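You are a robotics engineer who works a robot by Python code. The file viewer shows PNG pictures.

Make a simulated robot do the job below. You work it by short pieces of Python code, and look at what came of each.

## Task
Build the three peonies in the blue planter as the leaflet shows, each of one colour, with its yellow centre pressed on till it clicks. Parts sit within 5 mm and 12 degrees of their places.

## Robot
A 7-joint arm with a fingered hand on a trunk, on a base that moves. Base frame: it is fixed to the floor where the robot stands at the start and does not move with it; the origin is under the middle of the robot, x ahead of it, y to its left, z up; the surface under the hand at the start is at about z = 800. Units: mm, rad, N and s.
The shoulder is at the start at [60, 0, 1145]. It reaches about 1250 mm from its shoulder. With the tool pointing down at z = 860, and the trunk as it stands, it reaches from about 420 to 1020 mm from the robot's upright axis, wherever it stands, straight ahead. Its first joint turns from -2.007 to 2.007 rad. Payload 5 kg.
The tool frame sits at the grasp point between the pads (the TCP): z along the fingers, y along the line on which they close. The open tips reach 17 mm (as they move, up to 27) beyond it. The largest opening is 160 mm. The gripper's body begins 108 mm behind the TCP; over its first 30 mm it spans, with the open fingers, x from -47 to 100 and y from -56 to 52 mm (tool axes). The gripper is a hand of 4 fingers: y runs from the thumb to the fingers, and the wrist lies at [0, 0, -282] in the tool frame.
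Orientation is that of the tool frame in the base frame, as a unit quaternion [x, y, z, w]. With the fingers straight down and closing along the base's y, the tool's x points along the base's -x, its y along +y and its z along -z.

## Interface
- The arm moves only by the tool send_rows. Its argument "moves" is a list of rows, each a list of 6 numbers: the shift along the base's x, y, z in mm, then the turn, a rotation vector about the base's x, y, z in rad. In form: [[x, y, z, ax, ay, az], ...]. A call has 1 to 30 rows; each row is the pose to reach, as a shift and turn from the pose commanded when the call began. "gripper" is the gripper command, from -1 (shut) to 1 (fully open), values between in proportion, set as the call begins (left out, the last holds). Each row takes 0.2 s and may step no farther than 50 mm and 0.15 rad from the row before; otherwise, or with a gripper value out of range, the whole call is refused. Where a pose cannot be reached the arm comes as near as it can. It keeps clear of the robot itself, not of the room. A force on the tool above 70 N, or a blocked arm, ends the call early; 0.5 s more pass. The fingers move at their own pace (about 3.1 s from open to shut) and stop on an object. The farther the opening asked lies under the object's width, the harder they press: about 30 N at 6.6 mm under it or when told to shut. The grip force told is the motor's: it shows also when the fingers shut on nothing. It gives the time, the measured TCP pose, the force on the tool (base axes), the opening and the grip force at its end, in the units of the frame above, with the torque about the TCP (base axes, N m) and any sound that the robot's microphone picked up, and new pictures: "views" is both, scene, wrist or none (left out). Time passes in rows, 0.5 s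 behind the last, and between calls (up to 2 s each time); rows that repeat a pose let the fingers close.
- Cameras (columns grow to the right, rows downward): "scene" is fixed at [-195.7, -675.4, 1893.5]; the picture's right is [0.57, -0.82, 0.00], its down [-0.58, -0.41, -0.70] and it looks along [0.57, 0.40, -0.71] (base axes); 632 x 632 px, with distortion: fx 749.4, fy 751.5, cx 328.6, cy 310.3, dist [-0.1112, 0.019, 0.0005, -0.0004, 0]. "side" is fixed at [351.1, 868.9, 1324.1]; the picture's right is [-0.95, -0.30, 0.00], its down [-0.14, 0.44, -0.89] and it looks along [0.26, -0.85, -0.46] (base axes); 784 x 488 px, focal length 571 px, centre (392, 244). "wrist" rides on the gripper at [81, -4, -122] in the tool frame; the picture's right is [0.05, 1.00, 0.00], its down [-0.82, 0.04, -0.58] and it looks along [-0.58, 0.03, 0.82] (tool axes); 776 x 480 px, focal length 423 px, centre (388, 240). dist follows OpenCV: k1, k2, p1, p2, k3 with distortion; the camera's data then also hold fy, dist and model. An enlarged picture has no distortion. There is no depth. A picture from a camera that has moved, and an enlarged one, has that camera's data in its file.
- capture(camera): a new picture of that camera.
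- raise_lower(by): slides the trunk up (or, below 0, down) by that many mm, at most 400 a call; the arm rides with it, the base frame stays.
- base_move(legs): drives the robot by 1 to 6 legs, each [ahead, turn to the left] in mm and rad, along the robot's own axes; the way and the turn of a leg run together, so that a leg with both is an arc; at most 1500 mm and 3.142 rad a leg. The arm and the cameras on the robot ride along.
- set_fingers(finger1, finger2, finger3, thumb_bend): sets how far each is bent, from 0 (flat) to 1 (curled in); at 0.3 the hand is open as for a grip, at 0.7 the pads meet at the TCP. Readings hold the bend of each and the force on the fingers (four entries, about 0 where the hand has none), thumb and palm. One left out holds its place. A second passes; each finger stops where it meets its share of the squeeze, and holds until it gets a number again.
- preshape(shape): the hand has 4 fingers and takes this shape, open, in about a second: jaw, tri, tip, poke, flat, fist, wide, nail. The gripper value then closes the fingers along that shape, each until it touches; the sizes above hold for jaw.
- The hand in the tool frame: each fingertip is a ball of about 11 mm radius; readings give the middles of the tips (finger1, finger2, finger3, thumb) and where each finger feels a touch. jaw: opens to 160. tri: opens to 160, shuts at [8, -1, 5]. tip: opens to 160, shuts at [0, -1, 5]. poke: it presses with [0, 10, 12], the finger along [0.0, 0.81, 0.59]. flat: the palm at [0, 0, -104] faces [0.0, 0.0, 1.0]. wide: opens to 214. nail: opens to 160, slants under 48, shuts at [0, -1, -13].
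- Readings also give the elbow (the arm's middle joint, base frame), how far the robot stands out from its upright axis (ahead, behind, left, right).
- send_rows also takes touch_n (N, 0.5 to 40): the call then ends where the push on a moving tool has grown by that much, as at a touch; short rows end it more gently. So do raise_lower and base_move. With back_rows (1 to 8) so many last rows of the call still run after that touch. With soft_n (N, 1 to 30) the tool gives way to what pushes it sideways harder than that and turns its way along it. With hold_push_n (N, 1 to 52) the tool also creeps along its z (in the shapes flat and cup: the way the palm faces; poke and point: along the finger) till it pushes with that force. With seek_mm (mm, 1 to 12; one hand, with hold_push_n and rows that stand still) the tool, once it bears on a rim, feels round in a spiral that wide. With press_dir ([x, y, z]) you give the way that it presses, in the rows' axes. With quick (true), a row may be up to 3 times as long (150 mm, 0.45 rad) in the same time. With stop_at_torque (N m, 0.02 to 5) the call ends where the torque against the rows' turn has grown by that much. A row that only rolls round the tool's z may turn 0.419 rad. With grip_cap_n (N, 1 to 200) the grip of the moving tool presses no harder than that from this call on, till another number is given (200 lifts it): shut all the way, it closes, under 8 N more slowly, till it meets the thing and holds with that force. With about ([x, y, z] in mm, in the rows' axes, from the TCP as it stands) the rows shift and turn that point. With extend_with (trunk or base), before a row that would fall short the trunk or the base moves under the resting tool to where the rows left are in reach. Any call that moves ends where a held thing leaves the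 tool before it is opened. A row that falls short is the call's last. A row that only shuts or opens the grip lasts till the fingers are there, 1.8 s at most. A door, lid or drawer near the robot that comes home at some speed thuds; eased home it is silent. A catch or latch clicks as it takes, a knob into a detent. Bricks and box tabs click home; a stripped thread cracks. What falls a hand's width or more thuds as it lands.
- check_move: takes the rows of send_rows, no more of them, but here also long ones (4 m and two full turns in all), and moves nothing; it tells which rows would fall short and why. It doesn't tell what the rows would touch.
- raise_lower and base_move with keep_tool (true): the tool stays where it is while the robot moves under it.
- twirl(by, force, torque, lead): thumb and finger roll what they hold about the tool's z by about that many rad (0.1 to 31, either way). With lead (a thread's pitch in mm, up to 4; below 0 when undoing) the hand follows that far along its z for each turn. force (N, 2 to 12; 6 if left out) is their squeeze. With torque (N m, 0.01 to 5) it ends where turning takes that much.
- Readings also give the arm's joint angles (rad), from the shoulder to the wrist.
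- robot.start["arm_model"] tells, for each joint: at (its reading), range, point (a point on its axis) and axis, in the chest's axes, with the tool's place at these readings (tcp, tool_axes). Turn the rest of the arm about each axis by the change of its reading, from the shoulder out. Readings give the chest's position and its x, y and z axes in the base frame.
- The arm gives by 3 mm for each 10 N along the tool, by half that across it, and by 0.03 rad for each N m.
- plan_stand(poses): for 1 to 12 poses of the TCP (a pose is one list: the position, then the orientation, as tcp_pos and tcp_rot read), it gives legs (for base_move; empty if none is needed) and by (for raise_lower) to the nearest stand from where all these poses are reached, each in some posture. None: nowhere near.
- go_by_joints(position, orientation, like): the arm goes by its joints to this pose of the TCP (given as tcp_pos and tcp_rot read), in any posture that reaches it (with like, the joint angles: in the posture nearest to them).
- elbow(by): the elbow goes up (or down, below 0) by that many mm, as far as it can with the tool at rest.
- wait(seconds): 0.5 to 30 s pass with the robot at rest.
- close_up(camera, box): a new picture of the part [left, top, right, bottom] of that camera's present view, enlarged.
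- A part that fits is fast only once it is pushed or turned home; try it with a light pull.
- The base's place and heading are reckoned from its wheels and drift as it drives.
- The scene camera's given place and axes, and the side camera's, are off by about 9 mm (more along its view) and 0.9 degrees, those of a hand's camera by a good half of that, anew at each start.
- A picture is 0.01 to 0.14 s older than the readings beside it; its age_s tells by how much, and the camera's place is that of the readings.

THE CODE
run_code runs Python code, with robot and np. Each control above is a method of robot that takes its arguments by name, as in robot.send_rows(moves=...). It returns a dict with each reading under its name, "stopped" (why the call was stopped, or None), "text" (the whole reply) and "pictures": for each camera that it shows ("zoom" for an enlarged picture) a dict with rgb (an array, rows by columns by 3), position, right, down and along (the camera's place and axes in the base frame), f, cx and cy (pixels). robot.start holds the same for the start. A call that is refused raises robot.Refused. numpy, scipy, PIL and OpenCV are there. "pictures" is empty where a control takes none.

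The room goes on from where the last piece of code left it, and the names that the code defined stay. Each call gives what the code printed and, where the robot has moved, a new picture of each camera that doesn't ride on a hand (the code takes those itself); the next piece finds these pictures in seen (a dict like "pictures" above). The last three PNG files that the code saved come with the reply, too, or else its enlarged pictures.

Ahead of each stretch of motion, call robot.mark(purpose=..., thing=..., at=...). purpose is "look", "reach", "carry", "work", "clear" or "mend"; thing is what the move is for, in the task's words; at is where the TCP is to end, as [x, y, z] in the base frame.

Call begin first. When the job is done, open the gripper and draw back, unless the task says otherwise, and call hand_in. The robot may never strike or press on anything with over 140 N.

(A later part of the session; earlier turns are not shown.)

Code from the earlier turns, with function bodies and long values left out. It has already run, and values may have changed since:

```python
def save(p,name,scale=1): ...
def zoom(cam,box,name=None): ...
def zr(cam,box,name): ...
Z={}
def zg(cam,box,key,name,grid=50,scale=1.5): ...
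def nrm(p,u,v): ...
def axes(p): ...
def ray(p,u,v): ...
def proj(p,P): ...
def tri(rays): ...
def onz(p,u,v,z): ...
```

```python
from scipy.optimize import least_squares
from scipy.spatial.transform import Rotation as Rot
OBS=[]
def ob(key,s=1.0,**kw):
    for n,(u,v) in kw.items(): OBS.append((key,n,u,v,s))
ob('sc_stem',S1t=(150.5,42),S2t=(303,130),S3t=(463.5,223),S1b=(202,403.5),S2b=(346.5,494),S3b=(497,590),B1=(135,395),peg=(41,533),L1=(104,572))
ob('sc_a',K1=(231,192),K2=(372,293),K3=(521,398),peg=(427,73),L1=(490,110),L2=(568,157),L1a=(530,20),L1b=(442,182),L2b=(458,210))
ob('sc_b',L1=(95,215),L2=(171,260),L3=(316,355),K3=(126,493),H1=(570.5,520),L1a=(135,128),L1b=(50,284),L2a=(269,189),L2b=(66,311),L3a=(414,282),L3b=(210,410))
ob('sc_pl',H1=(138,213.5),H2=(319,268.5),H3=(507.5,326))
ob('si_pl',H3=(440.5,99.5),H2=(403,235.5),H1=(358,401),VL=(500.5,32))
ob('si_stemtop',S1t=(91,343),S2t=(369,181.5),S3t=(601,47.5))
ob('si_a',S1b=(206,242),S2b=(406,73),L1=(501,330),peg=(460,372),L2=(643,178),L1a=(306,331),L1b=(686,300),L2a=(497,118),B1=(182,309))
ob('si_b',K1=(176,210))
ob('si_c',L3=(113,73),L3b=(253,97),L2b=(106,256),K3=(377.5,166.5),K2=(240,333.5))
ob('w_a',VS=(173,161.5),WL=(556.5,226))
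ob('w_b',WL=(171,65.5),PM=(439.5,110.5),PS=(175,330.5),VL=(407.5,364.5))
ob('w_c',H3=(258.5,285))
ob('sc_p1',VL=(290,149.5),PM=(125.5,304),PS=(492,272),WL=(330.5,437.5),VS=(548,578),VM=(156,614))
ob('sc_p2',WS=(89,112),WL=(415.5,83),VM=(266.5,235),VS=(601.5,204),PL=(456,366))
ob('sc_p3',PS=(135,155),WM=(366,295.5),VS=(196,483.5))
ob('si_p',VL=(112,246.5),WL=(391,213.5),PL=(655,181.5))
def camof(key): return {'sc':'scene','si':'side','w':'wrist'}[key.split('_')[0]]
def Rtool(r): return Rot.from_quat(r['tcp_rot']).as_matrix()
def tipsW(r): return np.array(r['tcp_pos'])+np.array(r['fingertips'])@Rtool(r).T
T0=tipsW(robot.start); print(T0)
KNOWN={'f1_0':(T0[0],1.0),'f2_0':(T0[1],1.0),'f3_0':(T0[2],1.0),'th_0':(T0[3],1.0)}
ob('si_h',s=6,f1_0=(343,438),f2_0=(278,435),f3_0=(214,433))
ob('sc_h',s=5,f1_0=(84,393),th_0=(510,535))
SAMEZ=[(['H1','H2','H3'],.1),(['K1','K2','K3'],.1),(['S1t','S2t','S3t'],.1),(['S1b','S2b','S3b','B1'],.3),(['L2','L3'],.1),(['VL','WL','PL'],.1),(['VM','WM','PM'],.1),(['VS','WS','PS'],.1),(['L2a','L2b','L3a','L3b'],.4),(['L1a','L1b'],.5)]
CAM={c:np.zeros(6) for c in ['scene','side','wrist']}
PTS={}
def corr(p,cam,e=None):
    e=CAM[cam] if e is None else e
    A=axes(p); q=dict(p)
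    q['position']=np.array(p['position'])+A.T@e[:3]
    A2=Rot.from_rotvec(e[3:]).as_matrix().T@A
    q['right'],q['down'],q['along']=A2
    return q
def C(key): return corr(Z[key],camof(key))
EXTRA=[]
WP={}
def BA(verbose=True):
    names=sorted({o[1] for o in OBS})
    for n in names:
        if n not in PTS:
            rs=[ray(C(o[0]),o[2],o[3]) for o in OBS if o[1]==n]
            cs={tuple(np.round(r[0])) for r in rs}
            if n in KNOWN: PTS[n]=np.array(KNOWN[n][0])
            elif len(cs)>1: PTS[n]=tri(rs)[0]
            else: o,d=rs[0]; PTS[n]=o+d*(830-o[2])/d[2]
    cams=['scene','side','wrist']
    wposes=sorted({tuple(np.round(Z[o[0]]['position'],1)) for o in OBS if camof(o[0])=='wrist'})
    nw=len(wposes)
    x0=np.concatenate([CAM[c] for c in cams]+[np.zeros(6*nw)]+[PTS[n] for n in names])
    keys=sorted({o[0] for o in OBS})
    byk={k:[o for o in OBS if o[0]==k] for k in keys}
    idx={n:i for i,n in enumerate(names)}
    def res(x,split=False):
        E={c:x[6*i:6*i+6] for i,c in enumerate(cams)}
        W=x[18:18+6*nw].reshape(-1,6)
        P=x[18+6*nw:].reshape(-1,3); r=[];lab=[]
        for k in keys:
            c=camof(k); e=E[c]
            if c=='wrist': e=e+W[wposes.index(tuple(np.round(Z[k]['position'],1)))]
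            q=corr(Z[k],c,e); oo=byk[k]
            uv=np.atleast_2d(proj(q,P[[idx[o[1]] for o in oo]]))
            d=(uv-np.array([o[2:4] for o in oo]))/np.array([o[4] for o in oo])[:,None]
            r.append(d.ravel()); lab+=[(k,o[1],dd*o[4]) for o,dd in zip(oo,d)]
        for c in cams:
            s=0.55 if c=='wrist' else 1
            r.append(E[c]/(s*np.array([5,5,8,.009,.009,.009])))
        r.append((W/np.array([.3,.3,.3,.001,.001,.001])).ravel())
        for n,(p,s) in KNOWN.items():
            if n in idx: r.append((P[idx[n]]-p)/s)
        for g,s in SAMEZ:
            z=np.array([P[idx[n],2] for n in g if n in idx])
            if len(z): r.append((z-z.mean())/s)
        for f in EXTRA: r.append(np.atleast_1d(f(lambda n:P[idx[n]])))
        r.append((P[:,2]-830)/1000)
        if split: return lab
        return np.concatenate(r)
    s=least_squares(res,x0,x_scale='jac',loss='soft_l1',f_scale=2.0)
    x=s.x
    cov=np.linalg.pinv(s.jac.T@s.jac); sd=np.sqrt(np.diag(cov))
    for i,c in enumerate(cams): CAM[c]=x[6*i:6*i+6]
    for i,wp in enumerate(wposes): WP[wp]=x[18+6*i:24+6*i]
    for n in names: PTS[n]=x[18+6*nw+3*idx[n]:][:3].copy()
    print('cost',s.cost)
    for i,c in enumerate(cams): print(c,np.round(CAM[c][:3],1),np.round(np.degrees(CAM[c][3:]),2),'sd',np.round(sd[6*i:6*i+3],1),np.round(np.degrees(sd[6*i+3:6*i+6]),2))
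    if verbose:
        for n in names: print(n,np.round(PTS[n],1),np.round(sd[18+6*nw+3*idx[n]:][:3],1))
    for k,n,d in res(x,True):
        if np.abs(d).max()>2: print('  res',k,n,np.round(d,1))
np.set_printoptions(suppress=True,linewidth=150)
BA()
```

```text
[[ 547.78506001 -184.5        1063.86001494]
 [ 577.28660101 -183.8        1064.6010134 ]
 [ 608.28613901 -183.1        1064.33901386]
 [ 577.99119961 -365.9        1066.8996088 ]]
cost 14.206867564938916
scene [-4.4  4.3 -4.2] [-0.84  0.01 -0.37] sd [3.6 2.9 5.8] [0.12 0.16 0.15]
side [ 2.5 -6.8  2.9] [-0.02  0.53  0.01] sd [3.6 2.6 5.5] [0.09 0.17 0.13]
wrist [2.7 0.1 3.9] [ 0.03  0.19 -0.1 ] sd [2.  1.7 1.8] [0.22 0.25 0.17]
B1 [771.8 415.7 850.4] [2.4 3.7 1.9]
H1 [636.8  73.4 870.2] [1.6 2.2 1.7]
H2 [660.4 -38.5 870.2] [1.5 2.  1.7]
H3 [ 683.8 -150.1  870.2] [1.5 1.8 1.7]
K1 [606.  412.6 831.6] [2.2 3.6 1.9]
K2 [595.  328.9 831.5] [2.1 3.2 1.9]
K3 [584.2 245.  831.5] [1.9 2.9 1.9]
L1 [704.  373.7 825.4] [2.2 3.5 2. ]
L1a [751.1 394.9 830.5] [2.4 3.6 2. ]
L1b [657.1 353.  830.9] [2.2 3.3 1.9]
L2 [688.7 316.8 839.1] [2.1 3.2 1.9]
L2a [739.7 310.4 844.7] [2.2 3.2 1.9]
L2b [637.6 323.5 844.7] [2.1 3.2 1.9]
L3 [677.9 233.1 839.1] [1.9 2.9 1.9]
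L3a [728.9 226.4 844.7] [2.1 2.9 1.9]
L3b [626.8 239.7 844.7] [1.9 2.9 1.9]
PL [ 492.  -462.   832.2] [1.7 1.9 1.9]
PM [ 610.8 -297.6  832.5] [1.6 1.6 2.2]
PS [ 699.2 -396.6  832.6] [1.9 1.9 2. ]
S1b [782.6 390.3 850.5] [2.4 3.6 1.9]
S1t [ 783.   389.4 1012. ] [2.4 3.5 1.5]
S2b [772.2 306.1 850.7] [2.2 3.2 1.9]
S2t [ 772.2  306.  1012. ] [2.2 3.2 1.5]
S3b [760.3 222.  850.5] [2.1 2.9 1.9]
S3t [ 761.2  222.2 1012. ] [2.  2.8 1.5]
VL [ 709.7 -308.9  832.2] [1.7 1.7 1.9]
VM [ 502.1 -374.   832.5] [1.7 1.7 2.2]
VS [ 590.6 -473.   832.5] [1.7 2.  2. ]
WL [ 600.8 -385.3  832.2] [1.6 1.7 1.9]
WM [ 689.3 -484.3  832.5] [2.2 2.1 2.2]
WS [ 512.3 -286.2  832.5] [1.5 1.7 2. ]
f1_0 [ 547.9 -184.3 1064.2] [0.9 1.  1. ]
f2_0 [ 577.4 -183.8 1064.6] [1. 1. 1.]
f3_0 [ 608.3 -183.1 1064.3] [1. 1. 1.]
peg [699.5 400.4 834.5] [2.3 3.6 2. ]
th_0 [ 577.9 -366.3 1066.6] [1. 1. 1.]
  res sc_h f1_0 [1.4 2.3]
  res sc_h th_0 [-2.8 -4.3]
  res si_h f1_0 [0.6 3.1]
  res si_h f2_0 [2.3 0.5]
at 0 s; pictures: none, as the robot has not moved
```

```python
def onaxis(p,u,v,P):
    o,d=ray(p,u,v); t=np.dot(P[:2]-o[:2],d[:2])/np.dot(d[:2],d[:2]); Q=o+t*d
    return Q, np.dot(Q-o,axes(p)[2])/p['f']
for lab,k,u,v,n in [('shoulder','si_stemtop',618,184,'S3t'),('collar','si_stemtop',645,406,'S3t'),('shoulder','sc_stem',472,313,'S3t'),('collar','sc_stem',485.5,461,'S3t'),
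   ('pegbase top','si_a',465,400,'peg'),('pegbase bot','si_a',468,440,'peg'),('L2 bot','si_a',647,218,'L2'),('WS peg bot','si_p',544,365,'WS'),('WS peg top','si_p',545,338,'WS'),('WS rim','si_p',551,292,'WS'),
   ('PM peg bot','si_p',322,327,'PM'),('PM pegtop','si_p',322,298,'PM'),('PM rim','si_p',327,252,'PM'),('WL rim','si_p',391,192,'WL'),('K1 pegbot','si_b',180,292,'K1')]:
    Q,s=onaxis(C(k),u,v,PTS[n]); print(lab,np.round(Q,1),round(s,3))
for n,(a,b) in {'C1top':(('sc_a',85,270),('si_b',474,302)),'C1bot':(('sc_a',96,315),('si_b',477,400)),'C2top':(('sc_a',225,375),('si_c',453,391)),'C2bot':(('sc_a',236,421),('si_c',454,461)),'C3top':(('sc_a',373,484),('si_c',577,214)),'C3bot':(('sc_a',382,531),('si_c',576,279))}.items():
    print(n,*[np.round(x,1) for x in tri([ray(C(a[0]),*a[1:]),ray(C(b[0]),*b[1:])])])
print('leaflet',onz(C('sc_pl'),541,217,803),onz(C('sc_p3'),504,184,803))
for n,pp in {'K1':[(46,249),(67,176),(150,128),(246,131),(303,182),(288,257),(207,309),(102,305)]}.items():
    for z in (829,831,833):
        Q=np.array([onz(C('si_b'),u,v,z) for u,v in pp]); c=Q.mean(0); print(z,c.round(1),np.linalg.norm((Q-c)[:,:2],axis=1).round(1),np.degrees(np.arctan2(*(Q-c)[:,1::-1].T)).round(0))
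def Ryaw(deg): return Rot.from_euler('z',deg,degrees=True)*Rot.from_quat([0,1,0,0])
for P,y in [([761,222,970],-97),([783,390,1050],-97),([684,-150,1050],-78)]:
    d=np.array(P)-robot.start['tcp_pos']
    print(robot.check_move(moves=[[*d,0,0,np.radians(y)]])['text'])
```

```text
shoulder [761.3 222.3 974.4] 0.254
collar [761.5 222.4 909.5] 0.264
shoulder [761.2 222.3 974.4] 0.354
collar [761.1 222.3 909.6] 0.365
pegbase top [699.4 400.4 824.6] 0.269
pegbase bot [700.1 400.9 810.7] 0.272
L2 bot [688.8 316.9 824.2] 0.295
WS peg bot [ 512.3 -286.2  811.5] 0.421
WS peg top [ 512.8 -286.1  823.9] 0.419
WS rim [ 511.7 -286.3  844.8] 0.416
PM peg bot [ 611.  -297.5  811.3] 0.433
PM pegtop [ 611.5 -297.4  824.9] 0.431
PM rim [ 610.1 -297.7  846.3] 0.427
WL rim [ 601.2 -385.2  842.5] 0.452
K1 pegbot [606.8 413.  809.8] 0.2
C1top [540.2 420.6 834.8] [0. 0.]
C1bot [540.3 422.3 811.4] [0.7 0.7]
C2top [529.2 337.1 834.7] [0.1 0.1]
C2bot [529.3 338.1 811.1] [0.5 0.5]
C3top [518.3 253.4 834.8] [0.1 0.1]
C3bot [518.2 254.3 811.3] [0.3 0.3]
leaflet [833.44463226 -80.75055112 803.        ] [ 785.46818789 -496.57005563  803.        ]
829 [606.7 411.6 829. ] [25.7 25.8 25.9 25.7 25.6 25.8 26.1 25.7] [  37.   -8.  -53.  -97. -142.  172.  128.   82.]
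831 [605.6 413.4 831. ] [25.6 25.7 25.7 25.6 25.5 25.7 26.  25.6] [  37.   -8.  -53.  -97. -142.  172.  128.   82.]
833 [604.6 415.2 833. ] [25.5 25.6 25.6 25.5 25.4 25.6 25.9 25.5] [  37.   -8.  -53.  -97. -142.  172.  128.   82.]
every row is in reach
fingertips at the last pose, as now bent (base frame): [[852.0, 240.0, 962.0], [849.0, 210.0, 962.0], [845.0, 181.0, 962.0], [668.0, 233.0, 965.0]]
every row is in reach
fingertips at the last pose, as now bent (base frame): [[874.0, 408.0, 1042.0], [871.0, 378.0, 1042.0], [867.0, 349.0, 1042.0], [690.0, 401.0, 1045.0]]
every row is in reach
fingertips at the last pose, as now bent (base frame): [[764.0, -103.0, 1042.0], [770.0, -132.0, 1042.0], [777.0, -161.0, 1042.0], [592.0, -170.0, 1045.0]]
at 0 s; pictures: scene, side
```

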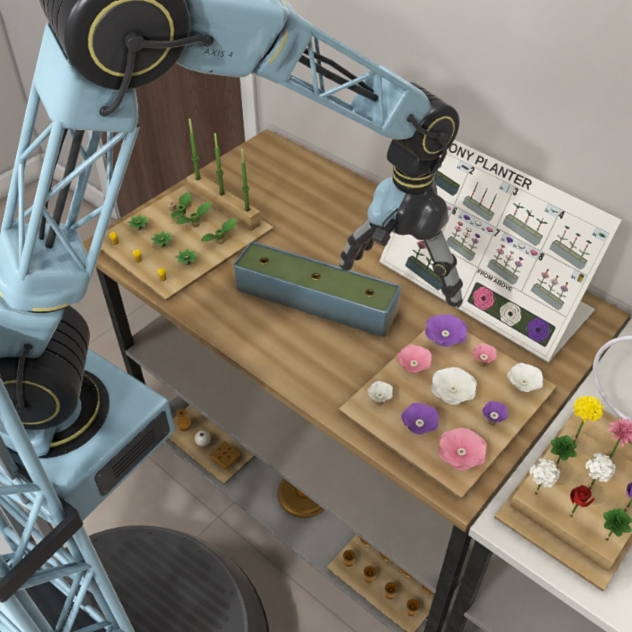

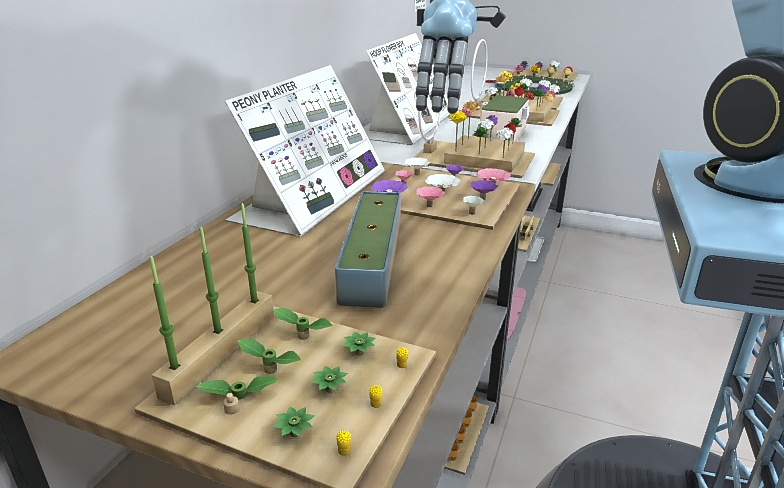

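```python
ST={'r':robot.start}
LOG=[]
def upd(r,show=True):
    ST['r']=r; LOG.append({k:v for k,v in r.items() if k!='pictures'})
    if show:
        e=(Rot.from_quat(r['tcp_rot'])*Rot.from_quat([0,1,0,0]).inv()).as_euler('zyx',degrees=True)
        print('t',r['clock'],'pos',np.round(r['tcp_pos'],1),'ypr',e.round(2),'F',r['contact_force'],'T',r['wrist_torque'],'w',r['gripper_width'],'gf',r['gripper_force'],'stop',r['stopped'])
        print('   tips',r['fingertips'],'ff',r['finger forces'])
        for l in r['text'].split('\n'):
            if not any(l.startswith(k) for k in ['clock','tcp_','contact_force','wrist_torque','gripper_','shape','bend','finger forces','fingertips:','joint angles','elbow','trunk travel','robot x','stands out','chest']): print('   >',l)
    return r
def pos(): return np.array(ST['r']['tcp_pos'],float)
def rot(): return Rot.from_quat(ST['r']['tcp_rot'])
def gv(w): return float(np.clip(w/80-1,-1,1))
def path(pts,rad=40):
    pts=[np.array(p,float) for p in pts]; out=[pts[0]]
    for i in range(1,len(pts)-1):
        a,b,c=pts[i-1],pts[i],pts[i+1]
        la,lc=np.linalg.norm(a-b),np.linalg.norm(c-b)
        ra=min(rad,la*(0.5 if i>1 else 0.6)); rc=min(rad,lc*(0.5 if i<len(pts)-2 else 0.6))
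        p0=b+(a-b)/la*ra; p2=b+(c-b)/lc*rc
        for t in np.linspace(0,1,12): out.append((1-t)**2*p0+2*t*(1-t)*b+t*t*p2)
    out.append(pts[-1]); out=np.array(out)
    s=np.r_[0,np.cumsum(np.linalg.norm(np.diff(out,axis=0),axis=1))]
    return out,s
def prof(n,a=0.3):
    t=np.linspace(0,1,401); v=np.minimum(1,np.minimum(t/a+0.08,(1-t)/a+0.04)); c=np.r_[0,np.cumsum((v[1:]+v[:-1])/2)]; c/=c[-1]
    return np.interp(np.arange(1,n+1)/n,t,c)
def rows(pts,R=None,step=40,rad=40,win=(0,1),nmin=2,a=0.3):
    p0=pos(); P,s=path([p0]+list(pts),rad); L=s[-1]
    rv=np.zeros(3) if R is None else (R*rot().inv()).as_rotvec()
    for n in range(nmin,31):
        u=prof(n,a)
        Q=np.stack([np.interp(u*L,s,P[:,i]) for i in range(3)],1)-p0
        w=np.clip((u-win[0])/(win[1]-win[0]),0,1)
        M=np.c_[Q,w[:,None]*rv]
        D=np.diff(np.r_[np.zeros((1,6)),M],axis=0)
        if np.linalg.norm(D[:,:3],axis=1).max()<=step and np.linalg.norm(D[:,3:],axis=1).max()<=0.14: break
    return M.round(4).tolist()
def go(pts,R=None,w=None,step=40,rad=40,win=(0,1),nmin=2,a=0.3,hold=0,show=True,**kw):
    if R is not None and not isinstance(R,Rot): R=Ryaw(R)
    M=rows(pts,R,step,rad,win,nmin,a); M+= [M[-1]]*hold
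    if w is not None: kw['gripper']=gv(w)
    return upd(robot.send_rows(moves=M,**kw),show)
def mark(p,t,at): robot.mark(purpose=p,thing=t,at=[float(round(x,1)) for x in at])
def wcap(key,name='w.png'):
    p=robot.capture(camera='wrist')['pictures']['wrist']; Z[key]=p
    if name: save(p,name)
    return p
S3=PTS['S3t']
mark('reach','stem',[S3[0],S3[1],950])
upd(robot.preshape(shape='tip'))
print(ST['r']['text'])
go([[640,0,1085],[S3[0],S3[1],1085],[S3[0],S3[1],1045]],R=-90,w=44,rad=60,win=(0,0.85))
wcap('w_1')
```

```text
t 0.9 pos [ 578.8 -273.5 1070.4] ypr [-0.11  0.23  0.  ] F [0.0, -0.1, 0.1] T [-0.01, 0.01, 0.0] w 160.2 gf 0.0 stop None
   tips [[30.3, 124.2, -14.2], [0.5, 90.2, 6.7], [-29.9, 123.8, -13.7], [0.0, -93.3, 3.7]] ff [0.0, 0.1, 0.1, 0.0, 0.1, 0.0]
clock: 0.9
tcp_pos: [578.8, -273.5, 1070.4]
tcp_rot: [0.001, 1.0, 0.0, -0.002]
contact_force: [0.0, -0.1, 0.1]
wrist_torque: [-0.01, 0.01, 0.0]
gripper_width: 160.2
gripper_force: 0.0
shape: tip
bend: [0.01, 0.3, 0.01, 0.25]
finger forces: [0.0, 0.1, 0.1, 0.0, 0.1, 0.0]
fingertips: [[30.3, 124.2, -14.2], [0.5, 90.2, 6.7], [-29.9, 123.8, -13.7], [0.0, -93.3, 3.7]]
joint angles: [0.874, 0.312, 0.442, 1.958, -0.166, 0.894, -1.92]
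elbow: [193.9, -132.7, 1607.8]
trunk travel left (down, up): [-500.0, 490.0]
robot x, y, heading: [-1.8, 3.4, 0.002]
stands out: [643.0, 309.0, 349.0, 383.0]
chest position: [16.4, -0.6, 1148.1]
chest axes: [[0.9999, 0.0, -0.0142], [0.0, 1.0, 0.0], [0.0142, 0.0, 0.9999]]
t 6.1 pos [ 759.6  220.  1044.6] ypr [-90.     0.16  -0.  ] F [0.2, 0.1, -0.1] T [0.0, -0.02, 0.01] w 44.7 gf 0.1 stop None
   tips [[29.9, 123.0, -12.8], [0.6, 32.1, 5.6], [-29.9, 124.2, -14.4], [0.7, -35.1, 3.8]] ff [0.0, 0.1, 0.0, 0.1, 0.0, 0.0]
   > joints allow a turn about the tool's z of: [3.316, -4.014]
at 6 s; pictures: scene, side, w.png
```

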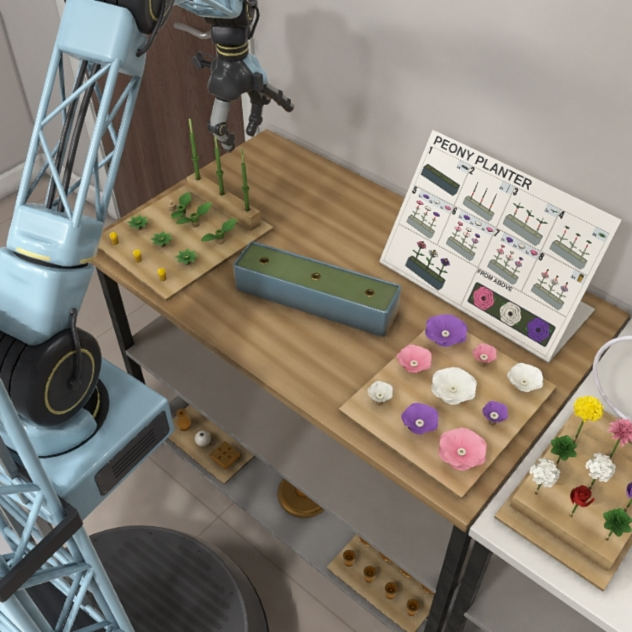

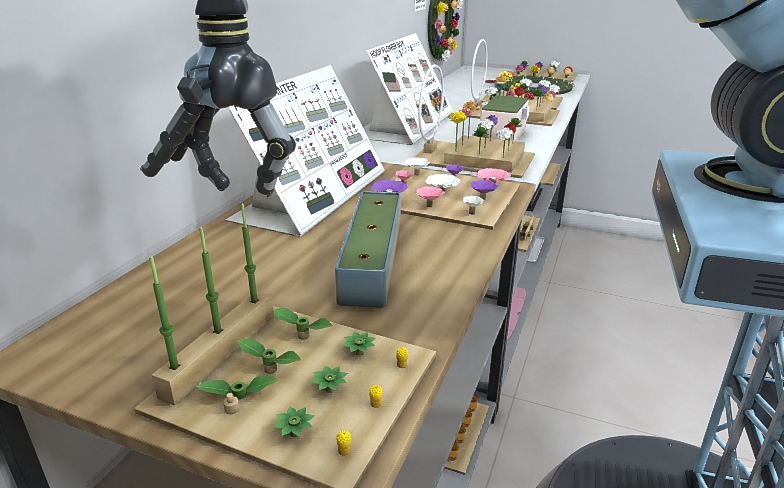

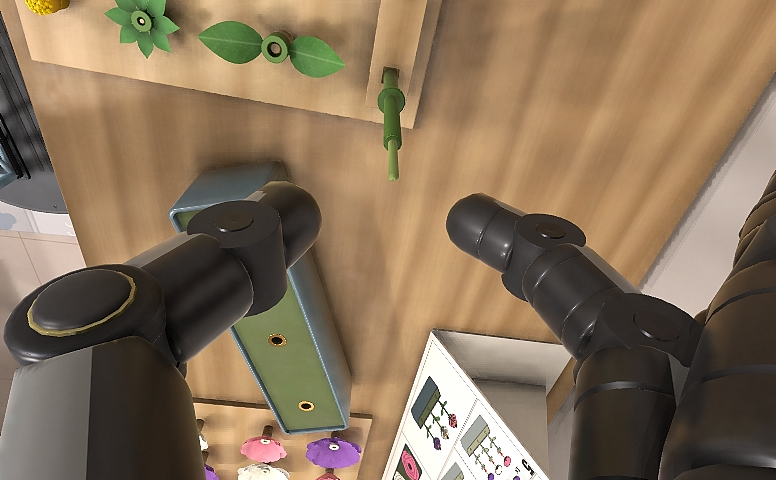

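```python
R1=ST['r']
zg('wrist',[250,55,530,270],'w_1a','z1.png',scale=1)
zg('wrist',[95,0,355,100],'w_1b','z2.png',scale=1)
zg('wrist',[220,310,380,430],'w_1c','z3.png',scale=1)
```

```text
at 6 s; pictures: z1.png, z2.png, z3.png
```

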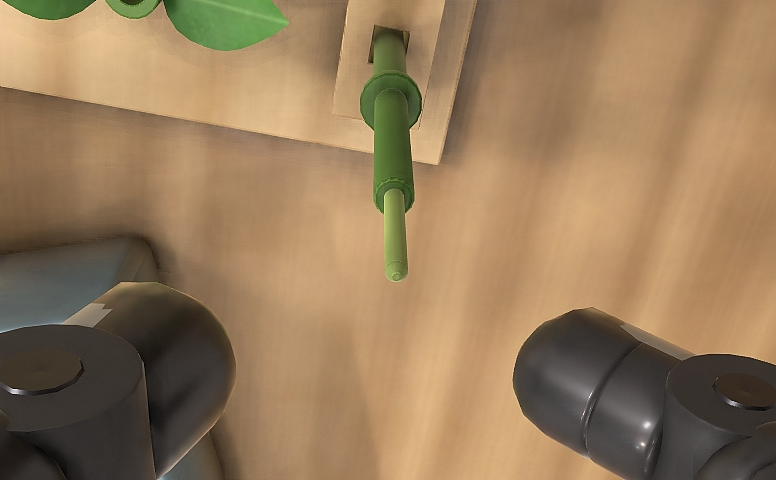

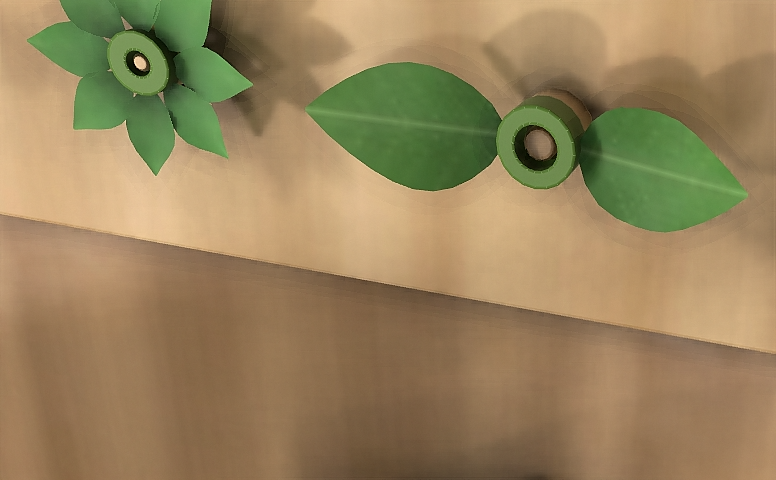

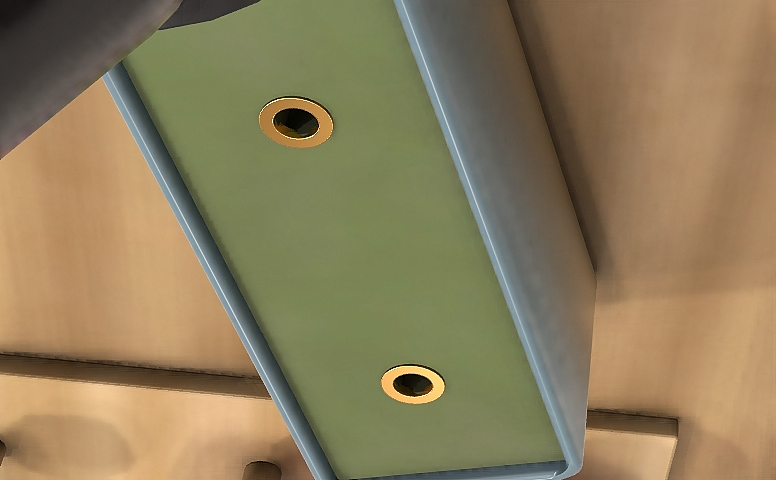

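```python
zg('side',[185,140,315,221],'si_h1','z1.png',scale=1)
zg('scene',[190,75,300,185],'sc_h1','z2.png',scale=1)
zg('scene',[378,125,625,365],'sc_leaf','z3.png',scale=1.5)
T1=tipsW(R1)
for k in ['si_h1','sc_h1','w_1a']: print(k,proj(C(k),T1).round(1).tolist(),proj(C(k),PTS['S3t']))
```

```text
si_h1 [[-214.8, 182.7], [218.0, 256.4], [-59.4, 94.5], [479.5, 281.0]] [345.8453704  382.23301305]
sc_h1 [[442.6, 148.5], [352.8, 323.8], [570.2, 192.8], [232.2, 403.9]] [301.51852197 423.33849309]
w_1a [[1339.4, 301.2], [566.4, 382.4], [1119.0, 632.4], [133.5, 369.1]] [374.48427113 283.95798265]
at 6 s; pictures: z1.png, z2.png, z3.png
```

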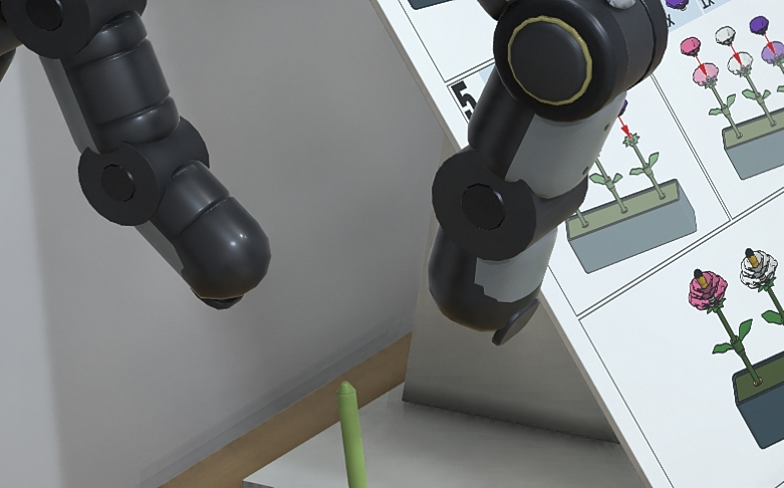

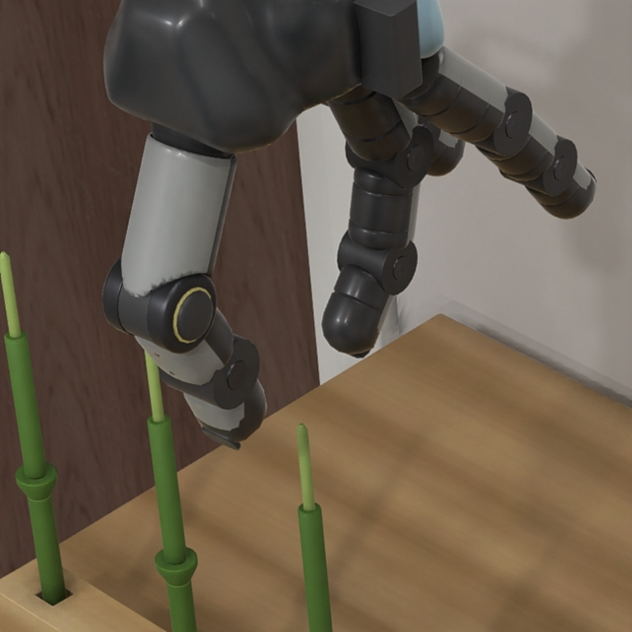

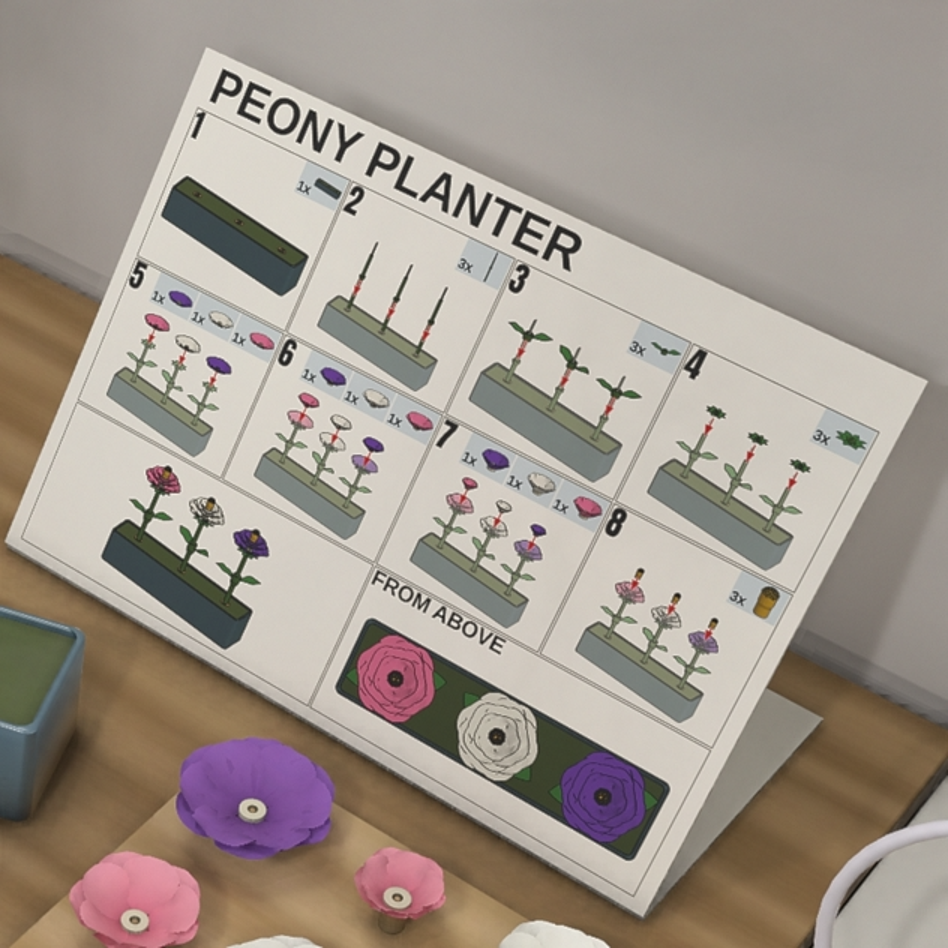

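```python
ob('w_1a',S3t=(396.5,275.5),S3b=(388.5,46.5))
ob('w_1a',s=4,f2_1=(587,378),th_1=(152,366))
ob('w_1b',K3=(139,62),L3=(536.5,147),L3a=(748,195),L3b=(306,109))
ob('w_1c',H2=(296.5,122.5),H3=(413,384.5))
ob('si_h1',s=2.5,f2_1=(225,254),th_1=(479,281))
ob('sc_h1',s=2.5,f2_1=(350,326),th_1=(235,408),f3_1=(567,191))
ob('sc_h1',S3t=(302,424))
ob('si_h1',S3t=(346,381))
KNOWN.update({'f2_1':(T1[1],.7),'th_1':(T1[3],.7),'f3_1':(T1[2],.7)})
BA()
print(WP, T1)
```

```text
cost 24.56016995736741
scene [ -5.9   3.7 -11.5] [-0.91  0.11 -0.37] sd [3.2 2.6 3.4] [0.11 0.12 0.09]
side [ 1.6 -6.1 -0.4] [-0.03  0.57 -0.04] sd [1.8 1.4 2.1] [0.08 0.1  0.1 ]
wrist [-0.2  1.5  2.9] [ 0.24  0.29 -0.06] sd [0.7 0.7 0.9] [0.09 0.11 0.11]
B1 [773.1 416.7 848.8] [0.8 1.  0.8]
H1 [637.3  73.1 869. ] [0.6 0.6 0.7]
H2 [661.  -39.2 869. ] [0.6 0.6 0.7]
H3 [ 684.5 -151.3  869.1] [0.6 0.7 0.7]
K1 [606.4 413.7 830. ] [0.9 1.  0.7]
K2 [595.3 329.6 830. ] [0.9 0.9 0.7]
K3 [584.4 245.4 830. ] [0.8 0.8 0.7]
L1 [704.9 374.5 823.7] [0.8 0.9 0.8]
L1a [752.2 395.8 828.8] [0.8 0.9 0.8]
L1b [657.8 353.8 829.3] [0.8 0.9 0.8]
L2 [689.5 317.4 837.6] [0.8 0.8 0.7]
L2a [740.7 311.  843.2] [0.7 0.8 0.8]
L2b [638.1 324.2 843.2] [0.8 0.9 0.7]
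L3 [678.5 233.3 837.6] [0.7 0.7 0.7]
L3a [729.7 226.4 843.3] [0.6 0.7 0.8]
L3b [627.2 239.9 843.3] [0.7 0.8 0.7]
PL [ 491.6 -464.8  830.9] [1.1 1.2 1. ]
PM [ 610.9 -299.7  831.3] [0.9 0.8 1.4]
PS [ 699.8 -399.3  831.4] [1.  1.  1.1]
S1b [783.9 391.2 848.8] [0.8 0.9 0.8]
S1t [ 784.2  390.6 1011.3] [0.8 0.9 0.6]
S2b [773.4 306.6 849.1] [0.7 0.8 0.8]
S2t [ 773.4  306.8 1011.3] [0.6 0.7 0.6]
S3b [761.9 222.3 848.9] [0.6 0.7 0.8]
S3t [ 762.4  222.7 1011.3] [0.5 0.6 0.6]
VL [ 710.4 -311.1  830.9] [0.8 0.8 1. ]
VM [ 501.7 -376.4  831.3] [1.2 1.  1.4]
VS [ 590.6 -476.1  831.4] [1.1 1.2 1.1]
WL [ 601.  -387.9  830.9] [0.9 1.  1. ]
WM [ 689.9 -487.6  831.3] [1.4 1.2 1.4]
WS [ 511.9 -288.2  831.4] [1.  1.  1.1]
f1_0 [ 547.9 -184.5 1064.2] [0.9 0.9 0.9]
f2_0 [ 577.4 -183.8 1064.6] [1.  1.  0.9]
f2_1 [ 791.7  220.5 1038.9] [0.5 0.6 0.5]
f3_0 [ 608.3 -183.1 1064.3] [0.9 1.  0.9]
f3_1 [ 883.9  190.3 1059. ] [0.6 0.6 0.7]
peg [700.4 401.4 832.9] [0.8 1.  0.8]
th_0 [ 578.  -366.6 1066.6] [1. 1. 1.]
th_1 [ 724.8  220.5 1040.5] [0.6 0.6 0.6]
  res sc_h th_0 [-6.6 -5.9]
  res sc_h1 th_1 [-2.4 -2.7]
  res sc_h1 f3_1 [0.5 2. ]
  res si_h f1_0 [0.5 3.4]
  res si_h f2_0 [2.4 0.8]
  res si_h1 th_1 [ 4.3 -1.3]
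  res w_1a f2_1 [-4.5 -1. ]
  res w_1a th_1 [ 4.  -2.7]
{(np.float64(496.1), np.float64(-279.0), np.float64(1194.2)): array([ 0.09513898, -0.03856307,  0.0734242 ,  0.00003563,  0.00039692, -0.00006682]), (np.float64(755.7), np.float64(303.0), np.float64(1166.1)): array([-0.09806456,  0.05577951, -0.06024597,  0.00012004, -0.00020531,  0.0000242 ])} [[ 882.63571712  249.9        1057.0520004 ]
 [ 791.68403001  220.6        1038.90921636]
 [ 883.84023847  190.1        1058.64859938]
 [ 724.48939082  220.7        1040.89930779]]
at 6 s; pictures: none, as the robot has not moved
```

```python
CMD={'p':np.array(robot.start['tcp_pos'])+(np.array([761.2,222.2,1045])-np.array([578.8,-273.5,1070.4]))}
_go=go
def go(pts,R=None,**kw):
    p0=pos(); r=_go(pts,R,**kw)
    CMD['p']=CMD['p']+np.array(pts[-1],float)-p0
    print('   err to target',(pos()-np.array(pts[-1])).round(1),' meas-cmd',(pos()-CMD['p']).round(1))
    return r
go([[763.2,222.5,1020],[763.2,222.5,950]],R=-90,w=26,step=25)
wcap('w_2')
print(proj(C('w_2'),PTS['S3t']))
```

```text
t 7.8 pos [761.8 224.  950.2] ypr [-90.     0.16  -0.  ] F [0.5, -0.3, 0.2] T [-0.02, -0.01, 0.01] w 24.6 gf 0.1 stop None
   tips [[29.9, 123.0, -12.8], [0.0, 18.7, 5.0], [-30.1, 123.9, -14.0], [-0.2, -22.2, 3.1]] ff [0.0, 0.0, 0.1, 0.0, 0.1, 0.0]
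   > joints allow a turn about the tool's z of: [3.316, -4.014]
   err to target [-1.4  1.5  0.2]  meas-cmd [-2.  -0.2 -1.1]
[385.619148   382.91380962]
at 8 s; pictures: scene, side, w.png
```

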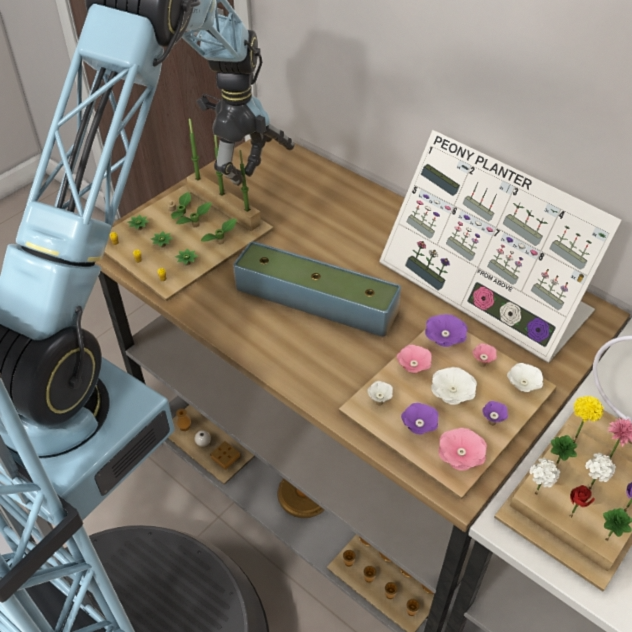

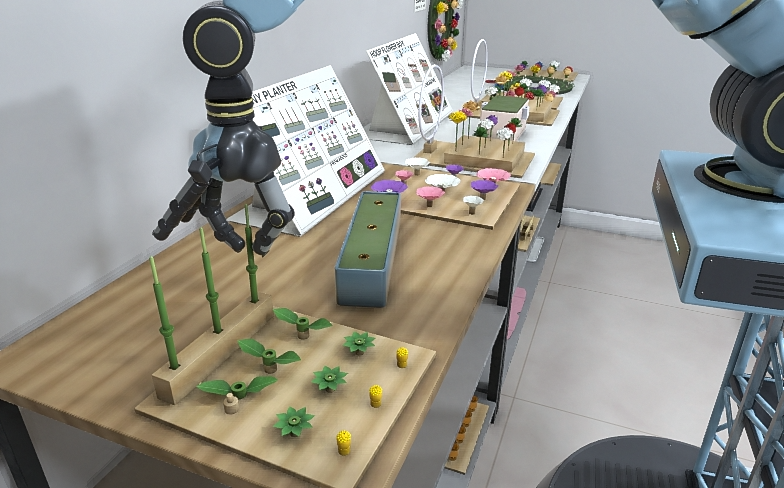

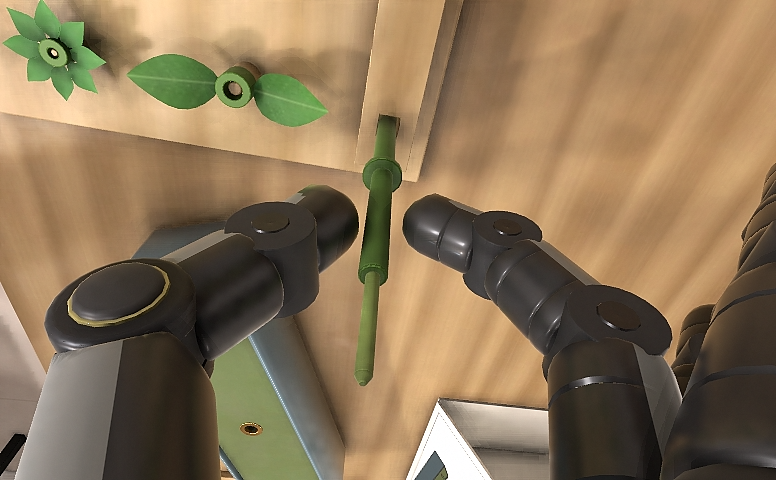

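```python
r=robot.capture(camera='wrist'); print(r['text']); p=r['pictures']['wrist']; Z['w_2']=p; save(p,'w.png'); print({a:b for a,b in p.items() if a!='rgb'})
zg('side',[185,190,315,271],'si_h2','z1.png',scale=1)
zg('scene',[190,120,300,230],'sc_h2','z2.png',scale=1)
T2=tipsW(ST['r'])
for k in ['si_h2','sc_h2','w_2']: print(k,proj(C(k),T2).round(1).tolist(),proj(C(k),PTS['S3t']))
print(proj(C('w_2'),np.array([PTS[n] for n in ['K3','L3','S3b','H3']])))
```

```text
taken
{'position': array([ 758.4,  306.9, 1072.3]), 'right': array([ 0.9986,  0.0521, -0.003 ]), 'down': array([ 0.0442, -0.8136,  0.5797]), 'along': array([ 0.0277, -0.579 , -0.8148]), 'f': 423.1, 'cx': 388.0, 'cy': 240.0, 'age_s': 0.112}
si_h2 [[-151.6, 255.7], [307.8, 325.6], [-5.8, 151.6], [459.1, 341.3]] [345.63031554  80.92254856]
sc_h2 [[449.0, 99.2], [341.7, 290.5], [572.0, 146.4], [271.9, 339.1]] [299.95103142 165.8614196 ]
w_2 [[818.7, 185.2], [437.9, 222.6], [718.6, 332.8], [320.9, 220.8]] [385.619148   382.91380962]
[[ 54.75828226  53.91723003]
 [233.05984292  91.3320342 ]
 [385.95463736 126.85703001]
 [289.03533455 491.11201611]]
at 8 s; pictures: w.png, z1.png, z2.png
```

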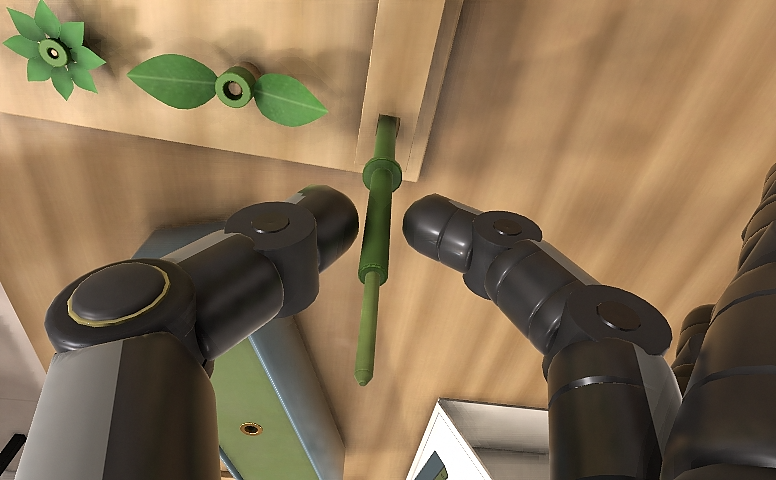

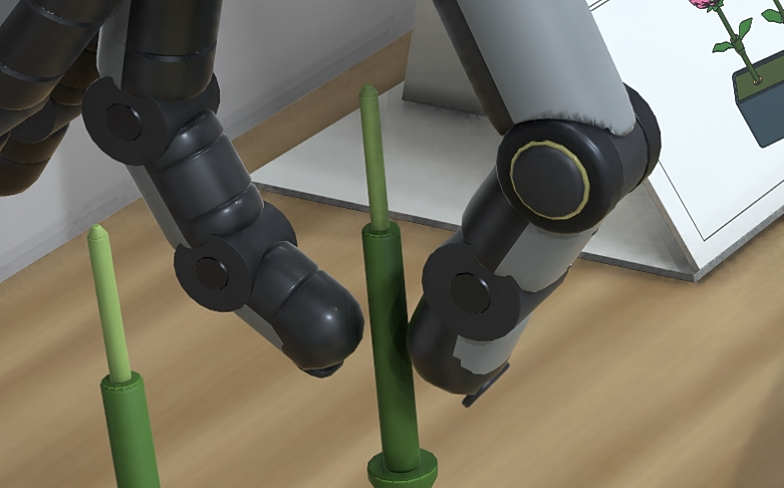

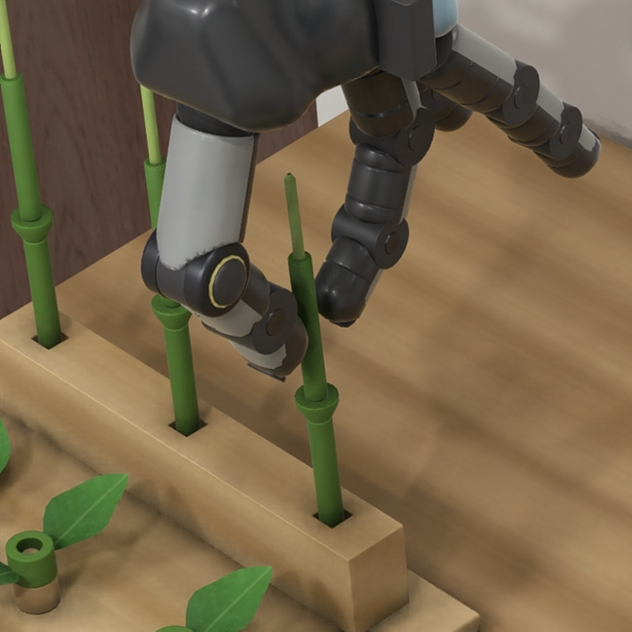

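```python
def T(*obs):
    P,e=tri([ray(C(k),u,v) for k,u,v in obs]); return P.round(1),np.round(e,2)
print('tip',T(('si_h2',368.5,85.5),('sc_h2',289.5,173),('w_2',362,384)))
print('shoulder',T(('si_h2',380.5,229),('sc_h2',299,257)))
print('collar',T(('si_h2',402.5,467),('sc_h2',316.5,397)))
print('base',T(('sc_h2',331.5,517),('w_2',388,125.5)))
print('f2',T(('si_h2',318,324),('sc_h2',340,294)),T2[1],'th',T(('si_h2',459,343),('sc_h2',276,342)),T2[3])
print(proj(C('si_h2'),PTS['S2t']))
```

```text
tip (array([ 756.7,  222.6, 1011.3]), array([0.45, 0.23, 0.52]))
shoulder (array([757.7, 223. , 973.9]), array([0.04, 0.04]))
collar (array([759.9, 222.8, 908.5]), array([0.08, 0.08]))
base (array([762.7, 223.1, 848.3]), array([0.29, 0.29]))
f2 (array([778.2, 223. , 945.4]), array([0.05, 0.05])) [780.48578093 224.         945.14712054] th (array([740.4, 222.6, 945.9]), array([0.04, 0.04])) [739.5913194  223.8        947.16281284]
[ 96.04074565 224.80260812]
at 8 s; pictures: none, as the robot has not moved
```

```python
def wext(p,r):
    Rt=Rtool(r); return (Rt.T@(p['position']-np.array(r['tcp_pos']))).round(1), (axes(p)@Rt).round(4)
for p,r in [(robot.start['pictures']['wrist'],robot.start),(Z['w_1'],R1),(Z['w_2'],ST['r'])]:
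    a,b=wext(p,r); print(a,b.tolist())
def rel(M,show=True,**kw):
    M=[list(m)+[0]*(6-len(m)) for m in M]
    if 'w' in kw: kw['gripper']=gv(kw.pop('w'))
    r=upd(robot.send_rows(moves=[[float(x) for x in m] for m in M],**kw),show)
    CMD['p']=CMD['p']+np.array(M[-1][:3],float)
    if show: print('   meas-cmd',(pos()-CMD['p']).round(1))
    return r
rel([[1,0,0],[2,0,0],[2,0,0],[2,0,0],[2,0,0]],w=0,grip_cap_n=15)
wcap('w_3')
zg('side',[185,190,315,271],'si_h3','z1.png',scale=1)
zg('scene',[190,120,300,230],'sc_h3','z2.png',scale=1)
```

```text
[  81.9   -5.  -122.7] [[0.0498, 0.9988, 0.0012], [-0.8158, 0.0413, -0.5768], [-0.5762, 0.0277, 0.8169]]
[  83.    -4.2 -121.5] [[0.0512, 0.9987, -0.0013], [-0.8147, 0.041, -0.5784], [-0.5776, 0.0307, 0.8157]]
[  82.9   -3.7 -122.1] [[0.0521, 0.9986, 0.0002], [-0.8136, 0.0426, -0.5798], [-0.579, 0.03, 0.8147]]
t 9.3 pos [763.2 223.7 950.2] ypr [-89.84   0.16  -0.  ] F [0.8, 0.1, -0.3] T [0.0, -0.01, 0.0] w 4.7 gf 14.7 stop None
   tips [[30.2, 116.1, -8.2], [0.4, 11.5, 5.9], [-29.5, 117.0, -8.0], [-0.1, -13.8, 4.0]] ff [0.0, 13.9, 0.0, 0.0, 13.7, 0.1]
   > mean force: [-0.19, 0.34, 0.29]
   > touch: [-, [-1.0, 4.0, 6.1], -, [-0.4, -3.6, 3.2]]
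   > joints allow a turn about the tool's z of: [3.316, -4.014]
   meas-cmd [-2.6 -0.5 -1.1]
at 9 s; pictures: scene, side, w.png, z1.png, z2.png
```

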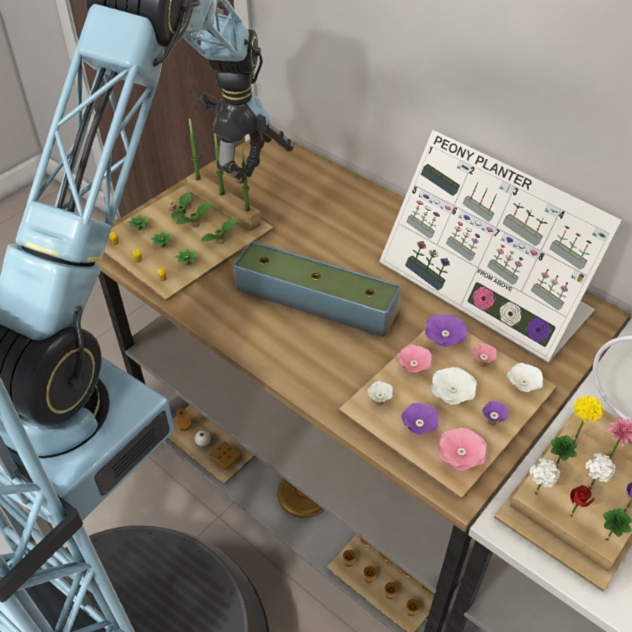

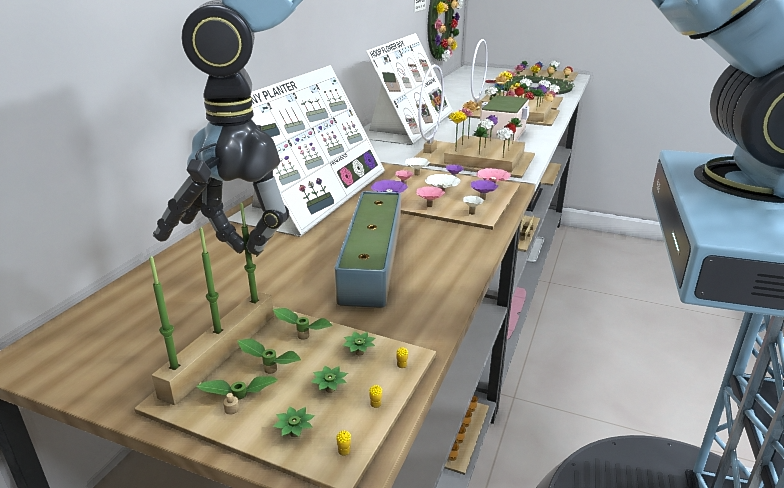

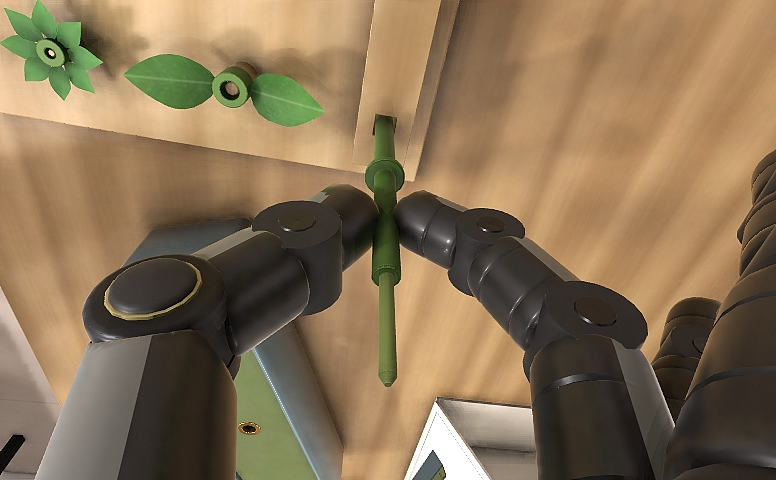

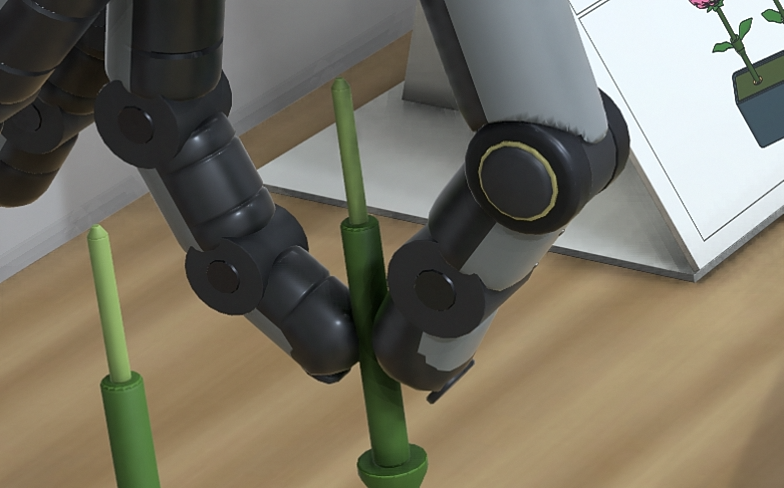

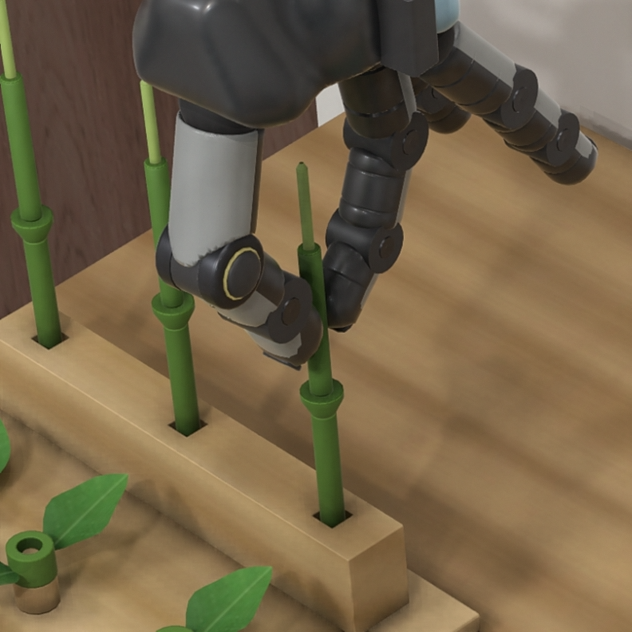

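```python
H3=PTS['H3']; p=pos()
mark('carry','stem',[H3[0]+0.7,H3[1]+0.7,975])
go([[p[0],p[1],1050],[H3[0]+0.7,H3[1]+0.7,1050],[H3[0]+0.7,H3[1]+0.7,1030]],R=-90,step=32,rad=35)
wcap('w_4')
zg('side',[310,140,440,221],'si_h4','z1.png',scale=1)
zg('scene',[320,210,425,315],'sc_h4','z2.png',scale=1)
```

```text
t 13.9 pos [ 686.1 -151.8 1031.3] ypr [-89.92  -0.16  -0.32] F [-0.2, 0.1, -0.2] T [0.01, 0.01, 0.01] w 4.1 gf 15.0 stop None
   tips [[29.5, 94.2, 4.3], [0.4, 11.5, 5.9], [-30.2, 95.4, 3.5], [-0.1, -13.8, 4.0]] ff [0.0, 14.0, 0.0, 0.1, 14.0, 0.1]
   > touch: [-, [0.0, 3.9, 6.4], -, [0.2, -3.8, 4.5]]
   > joints allow a turn about the tool's z of: [4.189, -3.665]
   err to target [ 0.9 -1.2  1.3]  meas-cmd [-1.7 -1.7  0.2]
at 14 s; pictures: scene, side, w.png, z1.png, z2.png
```

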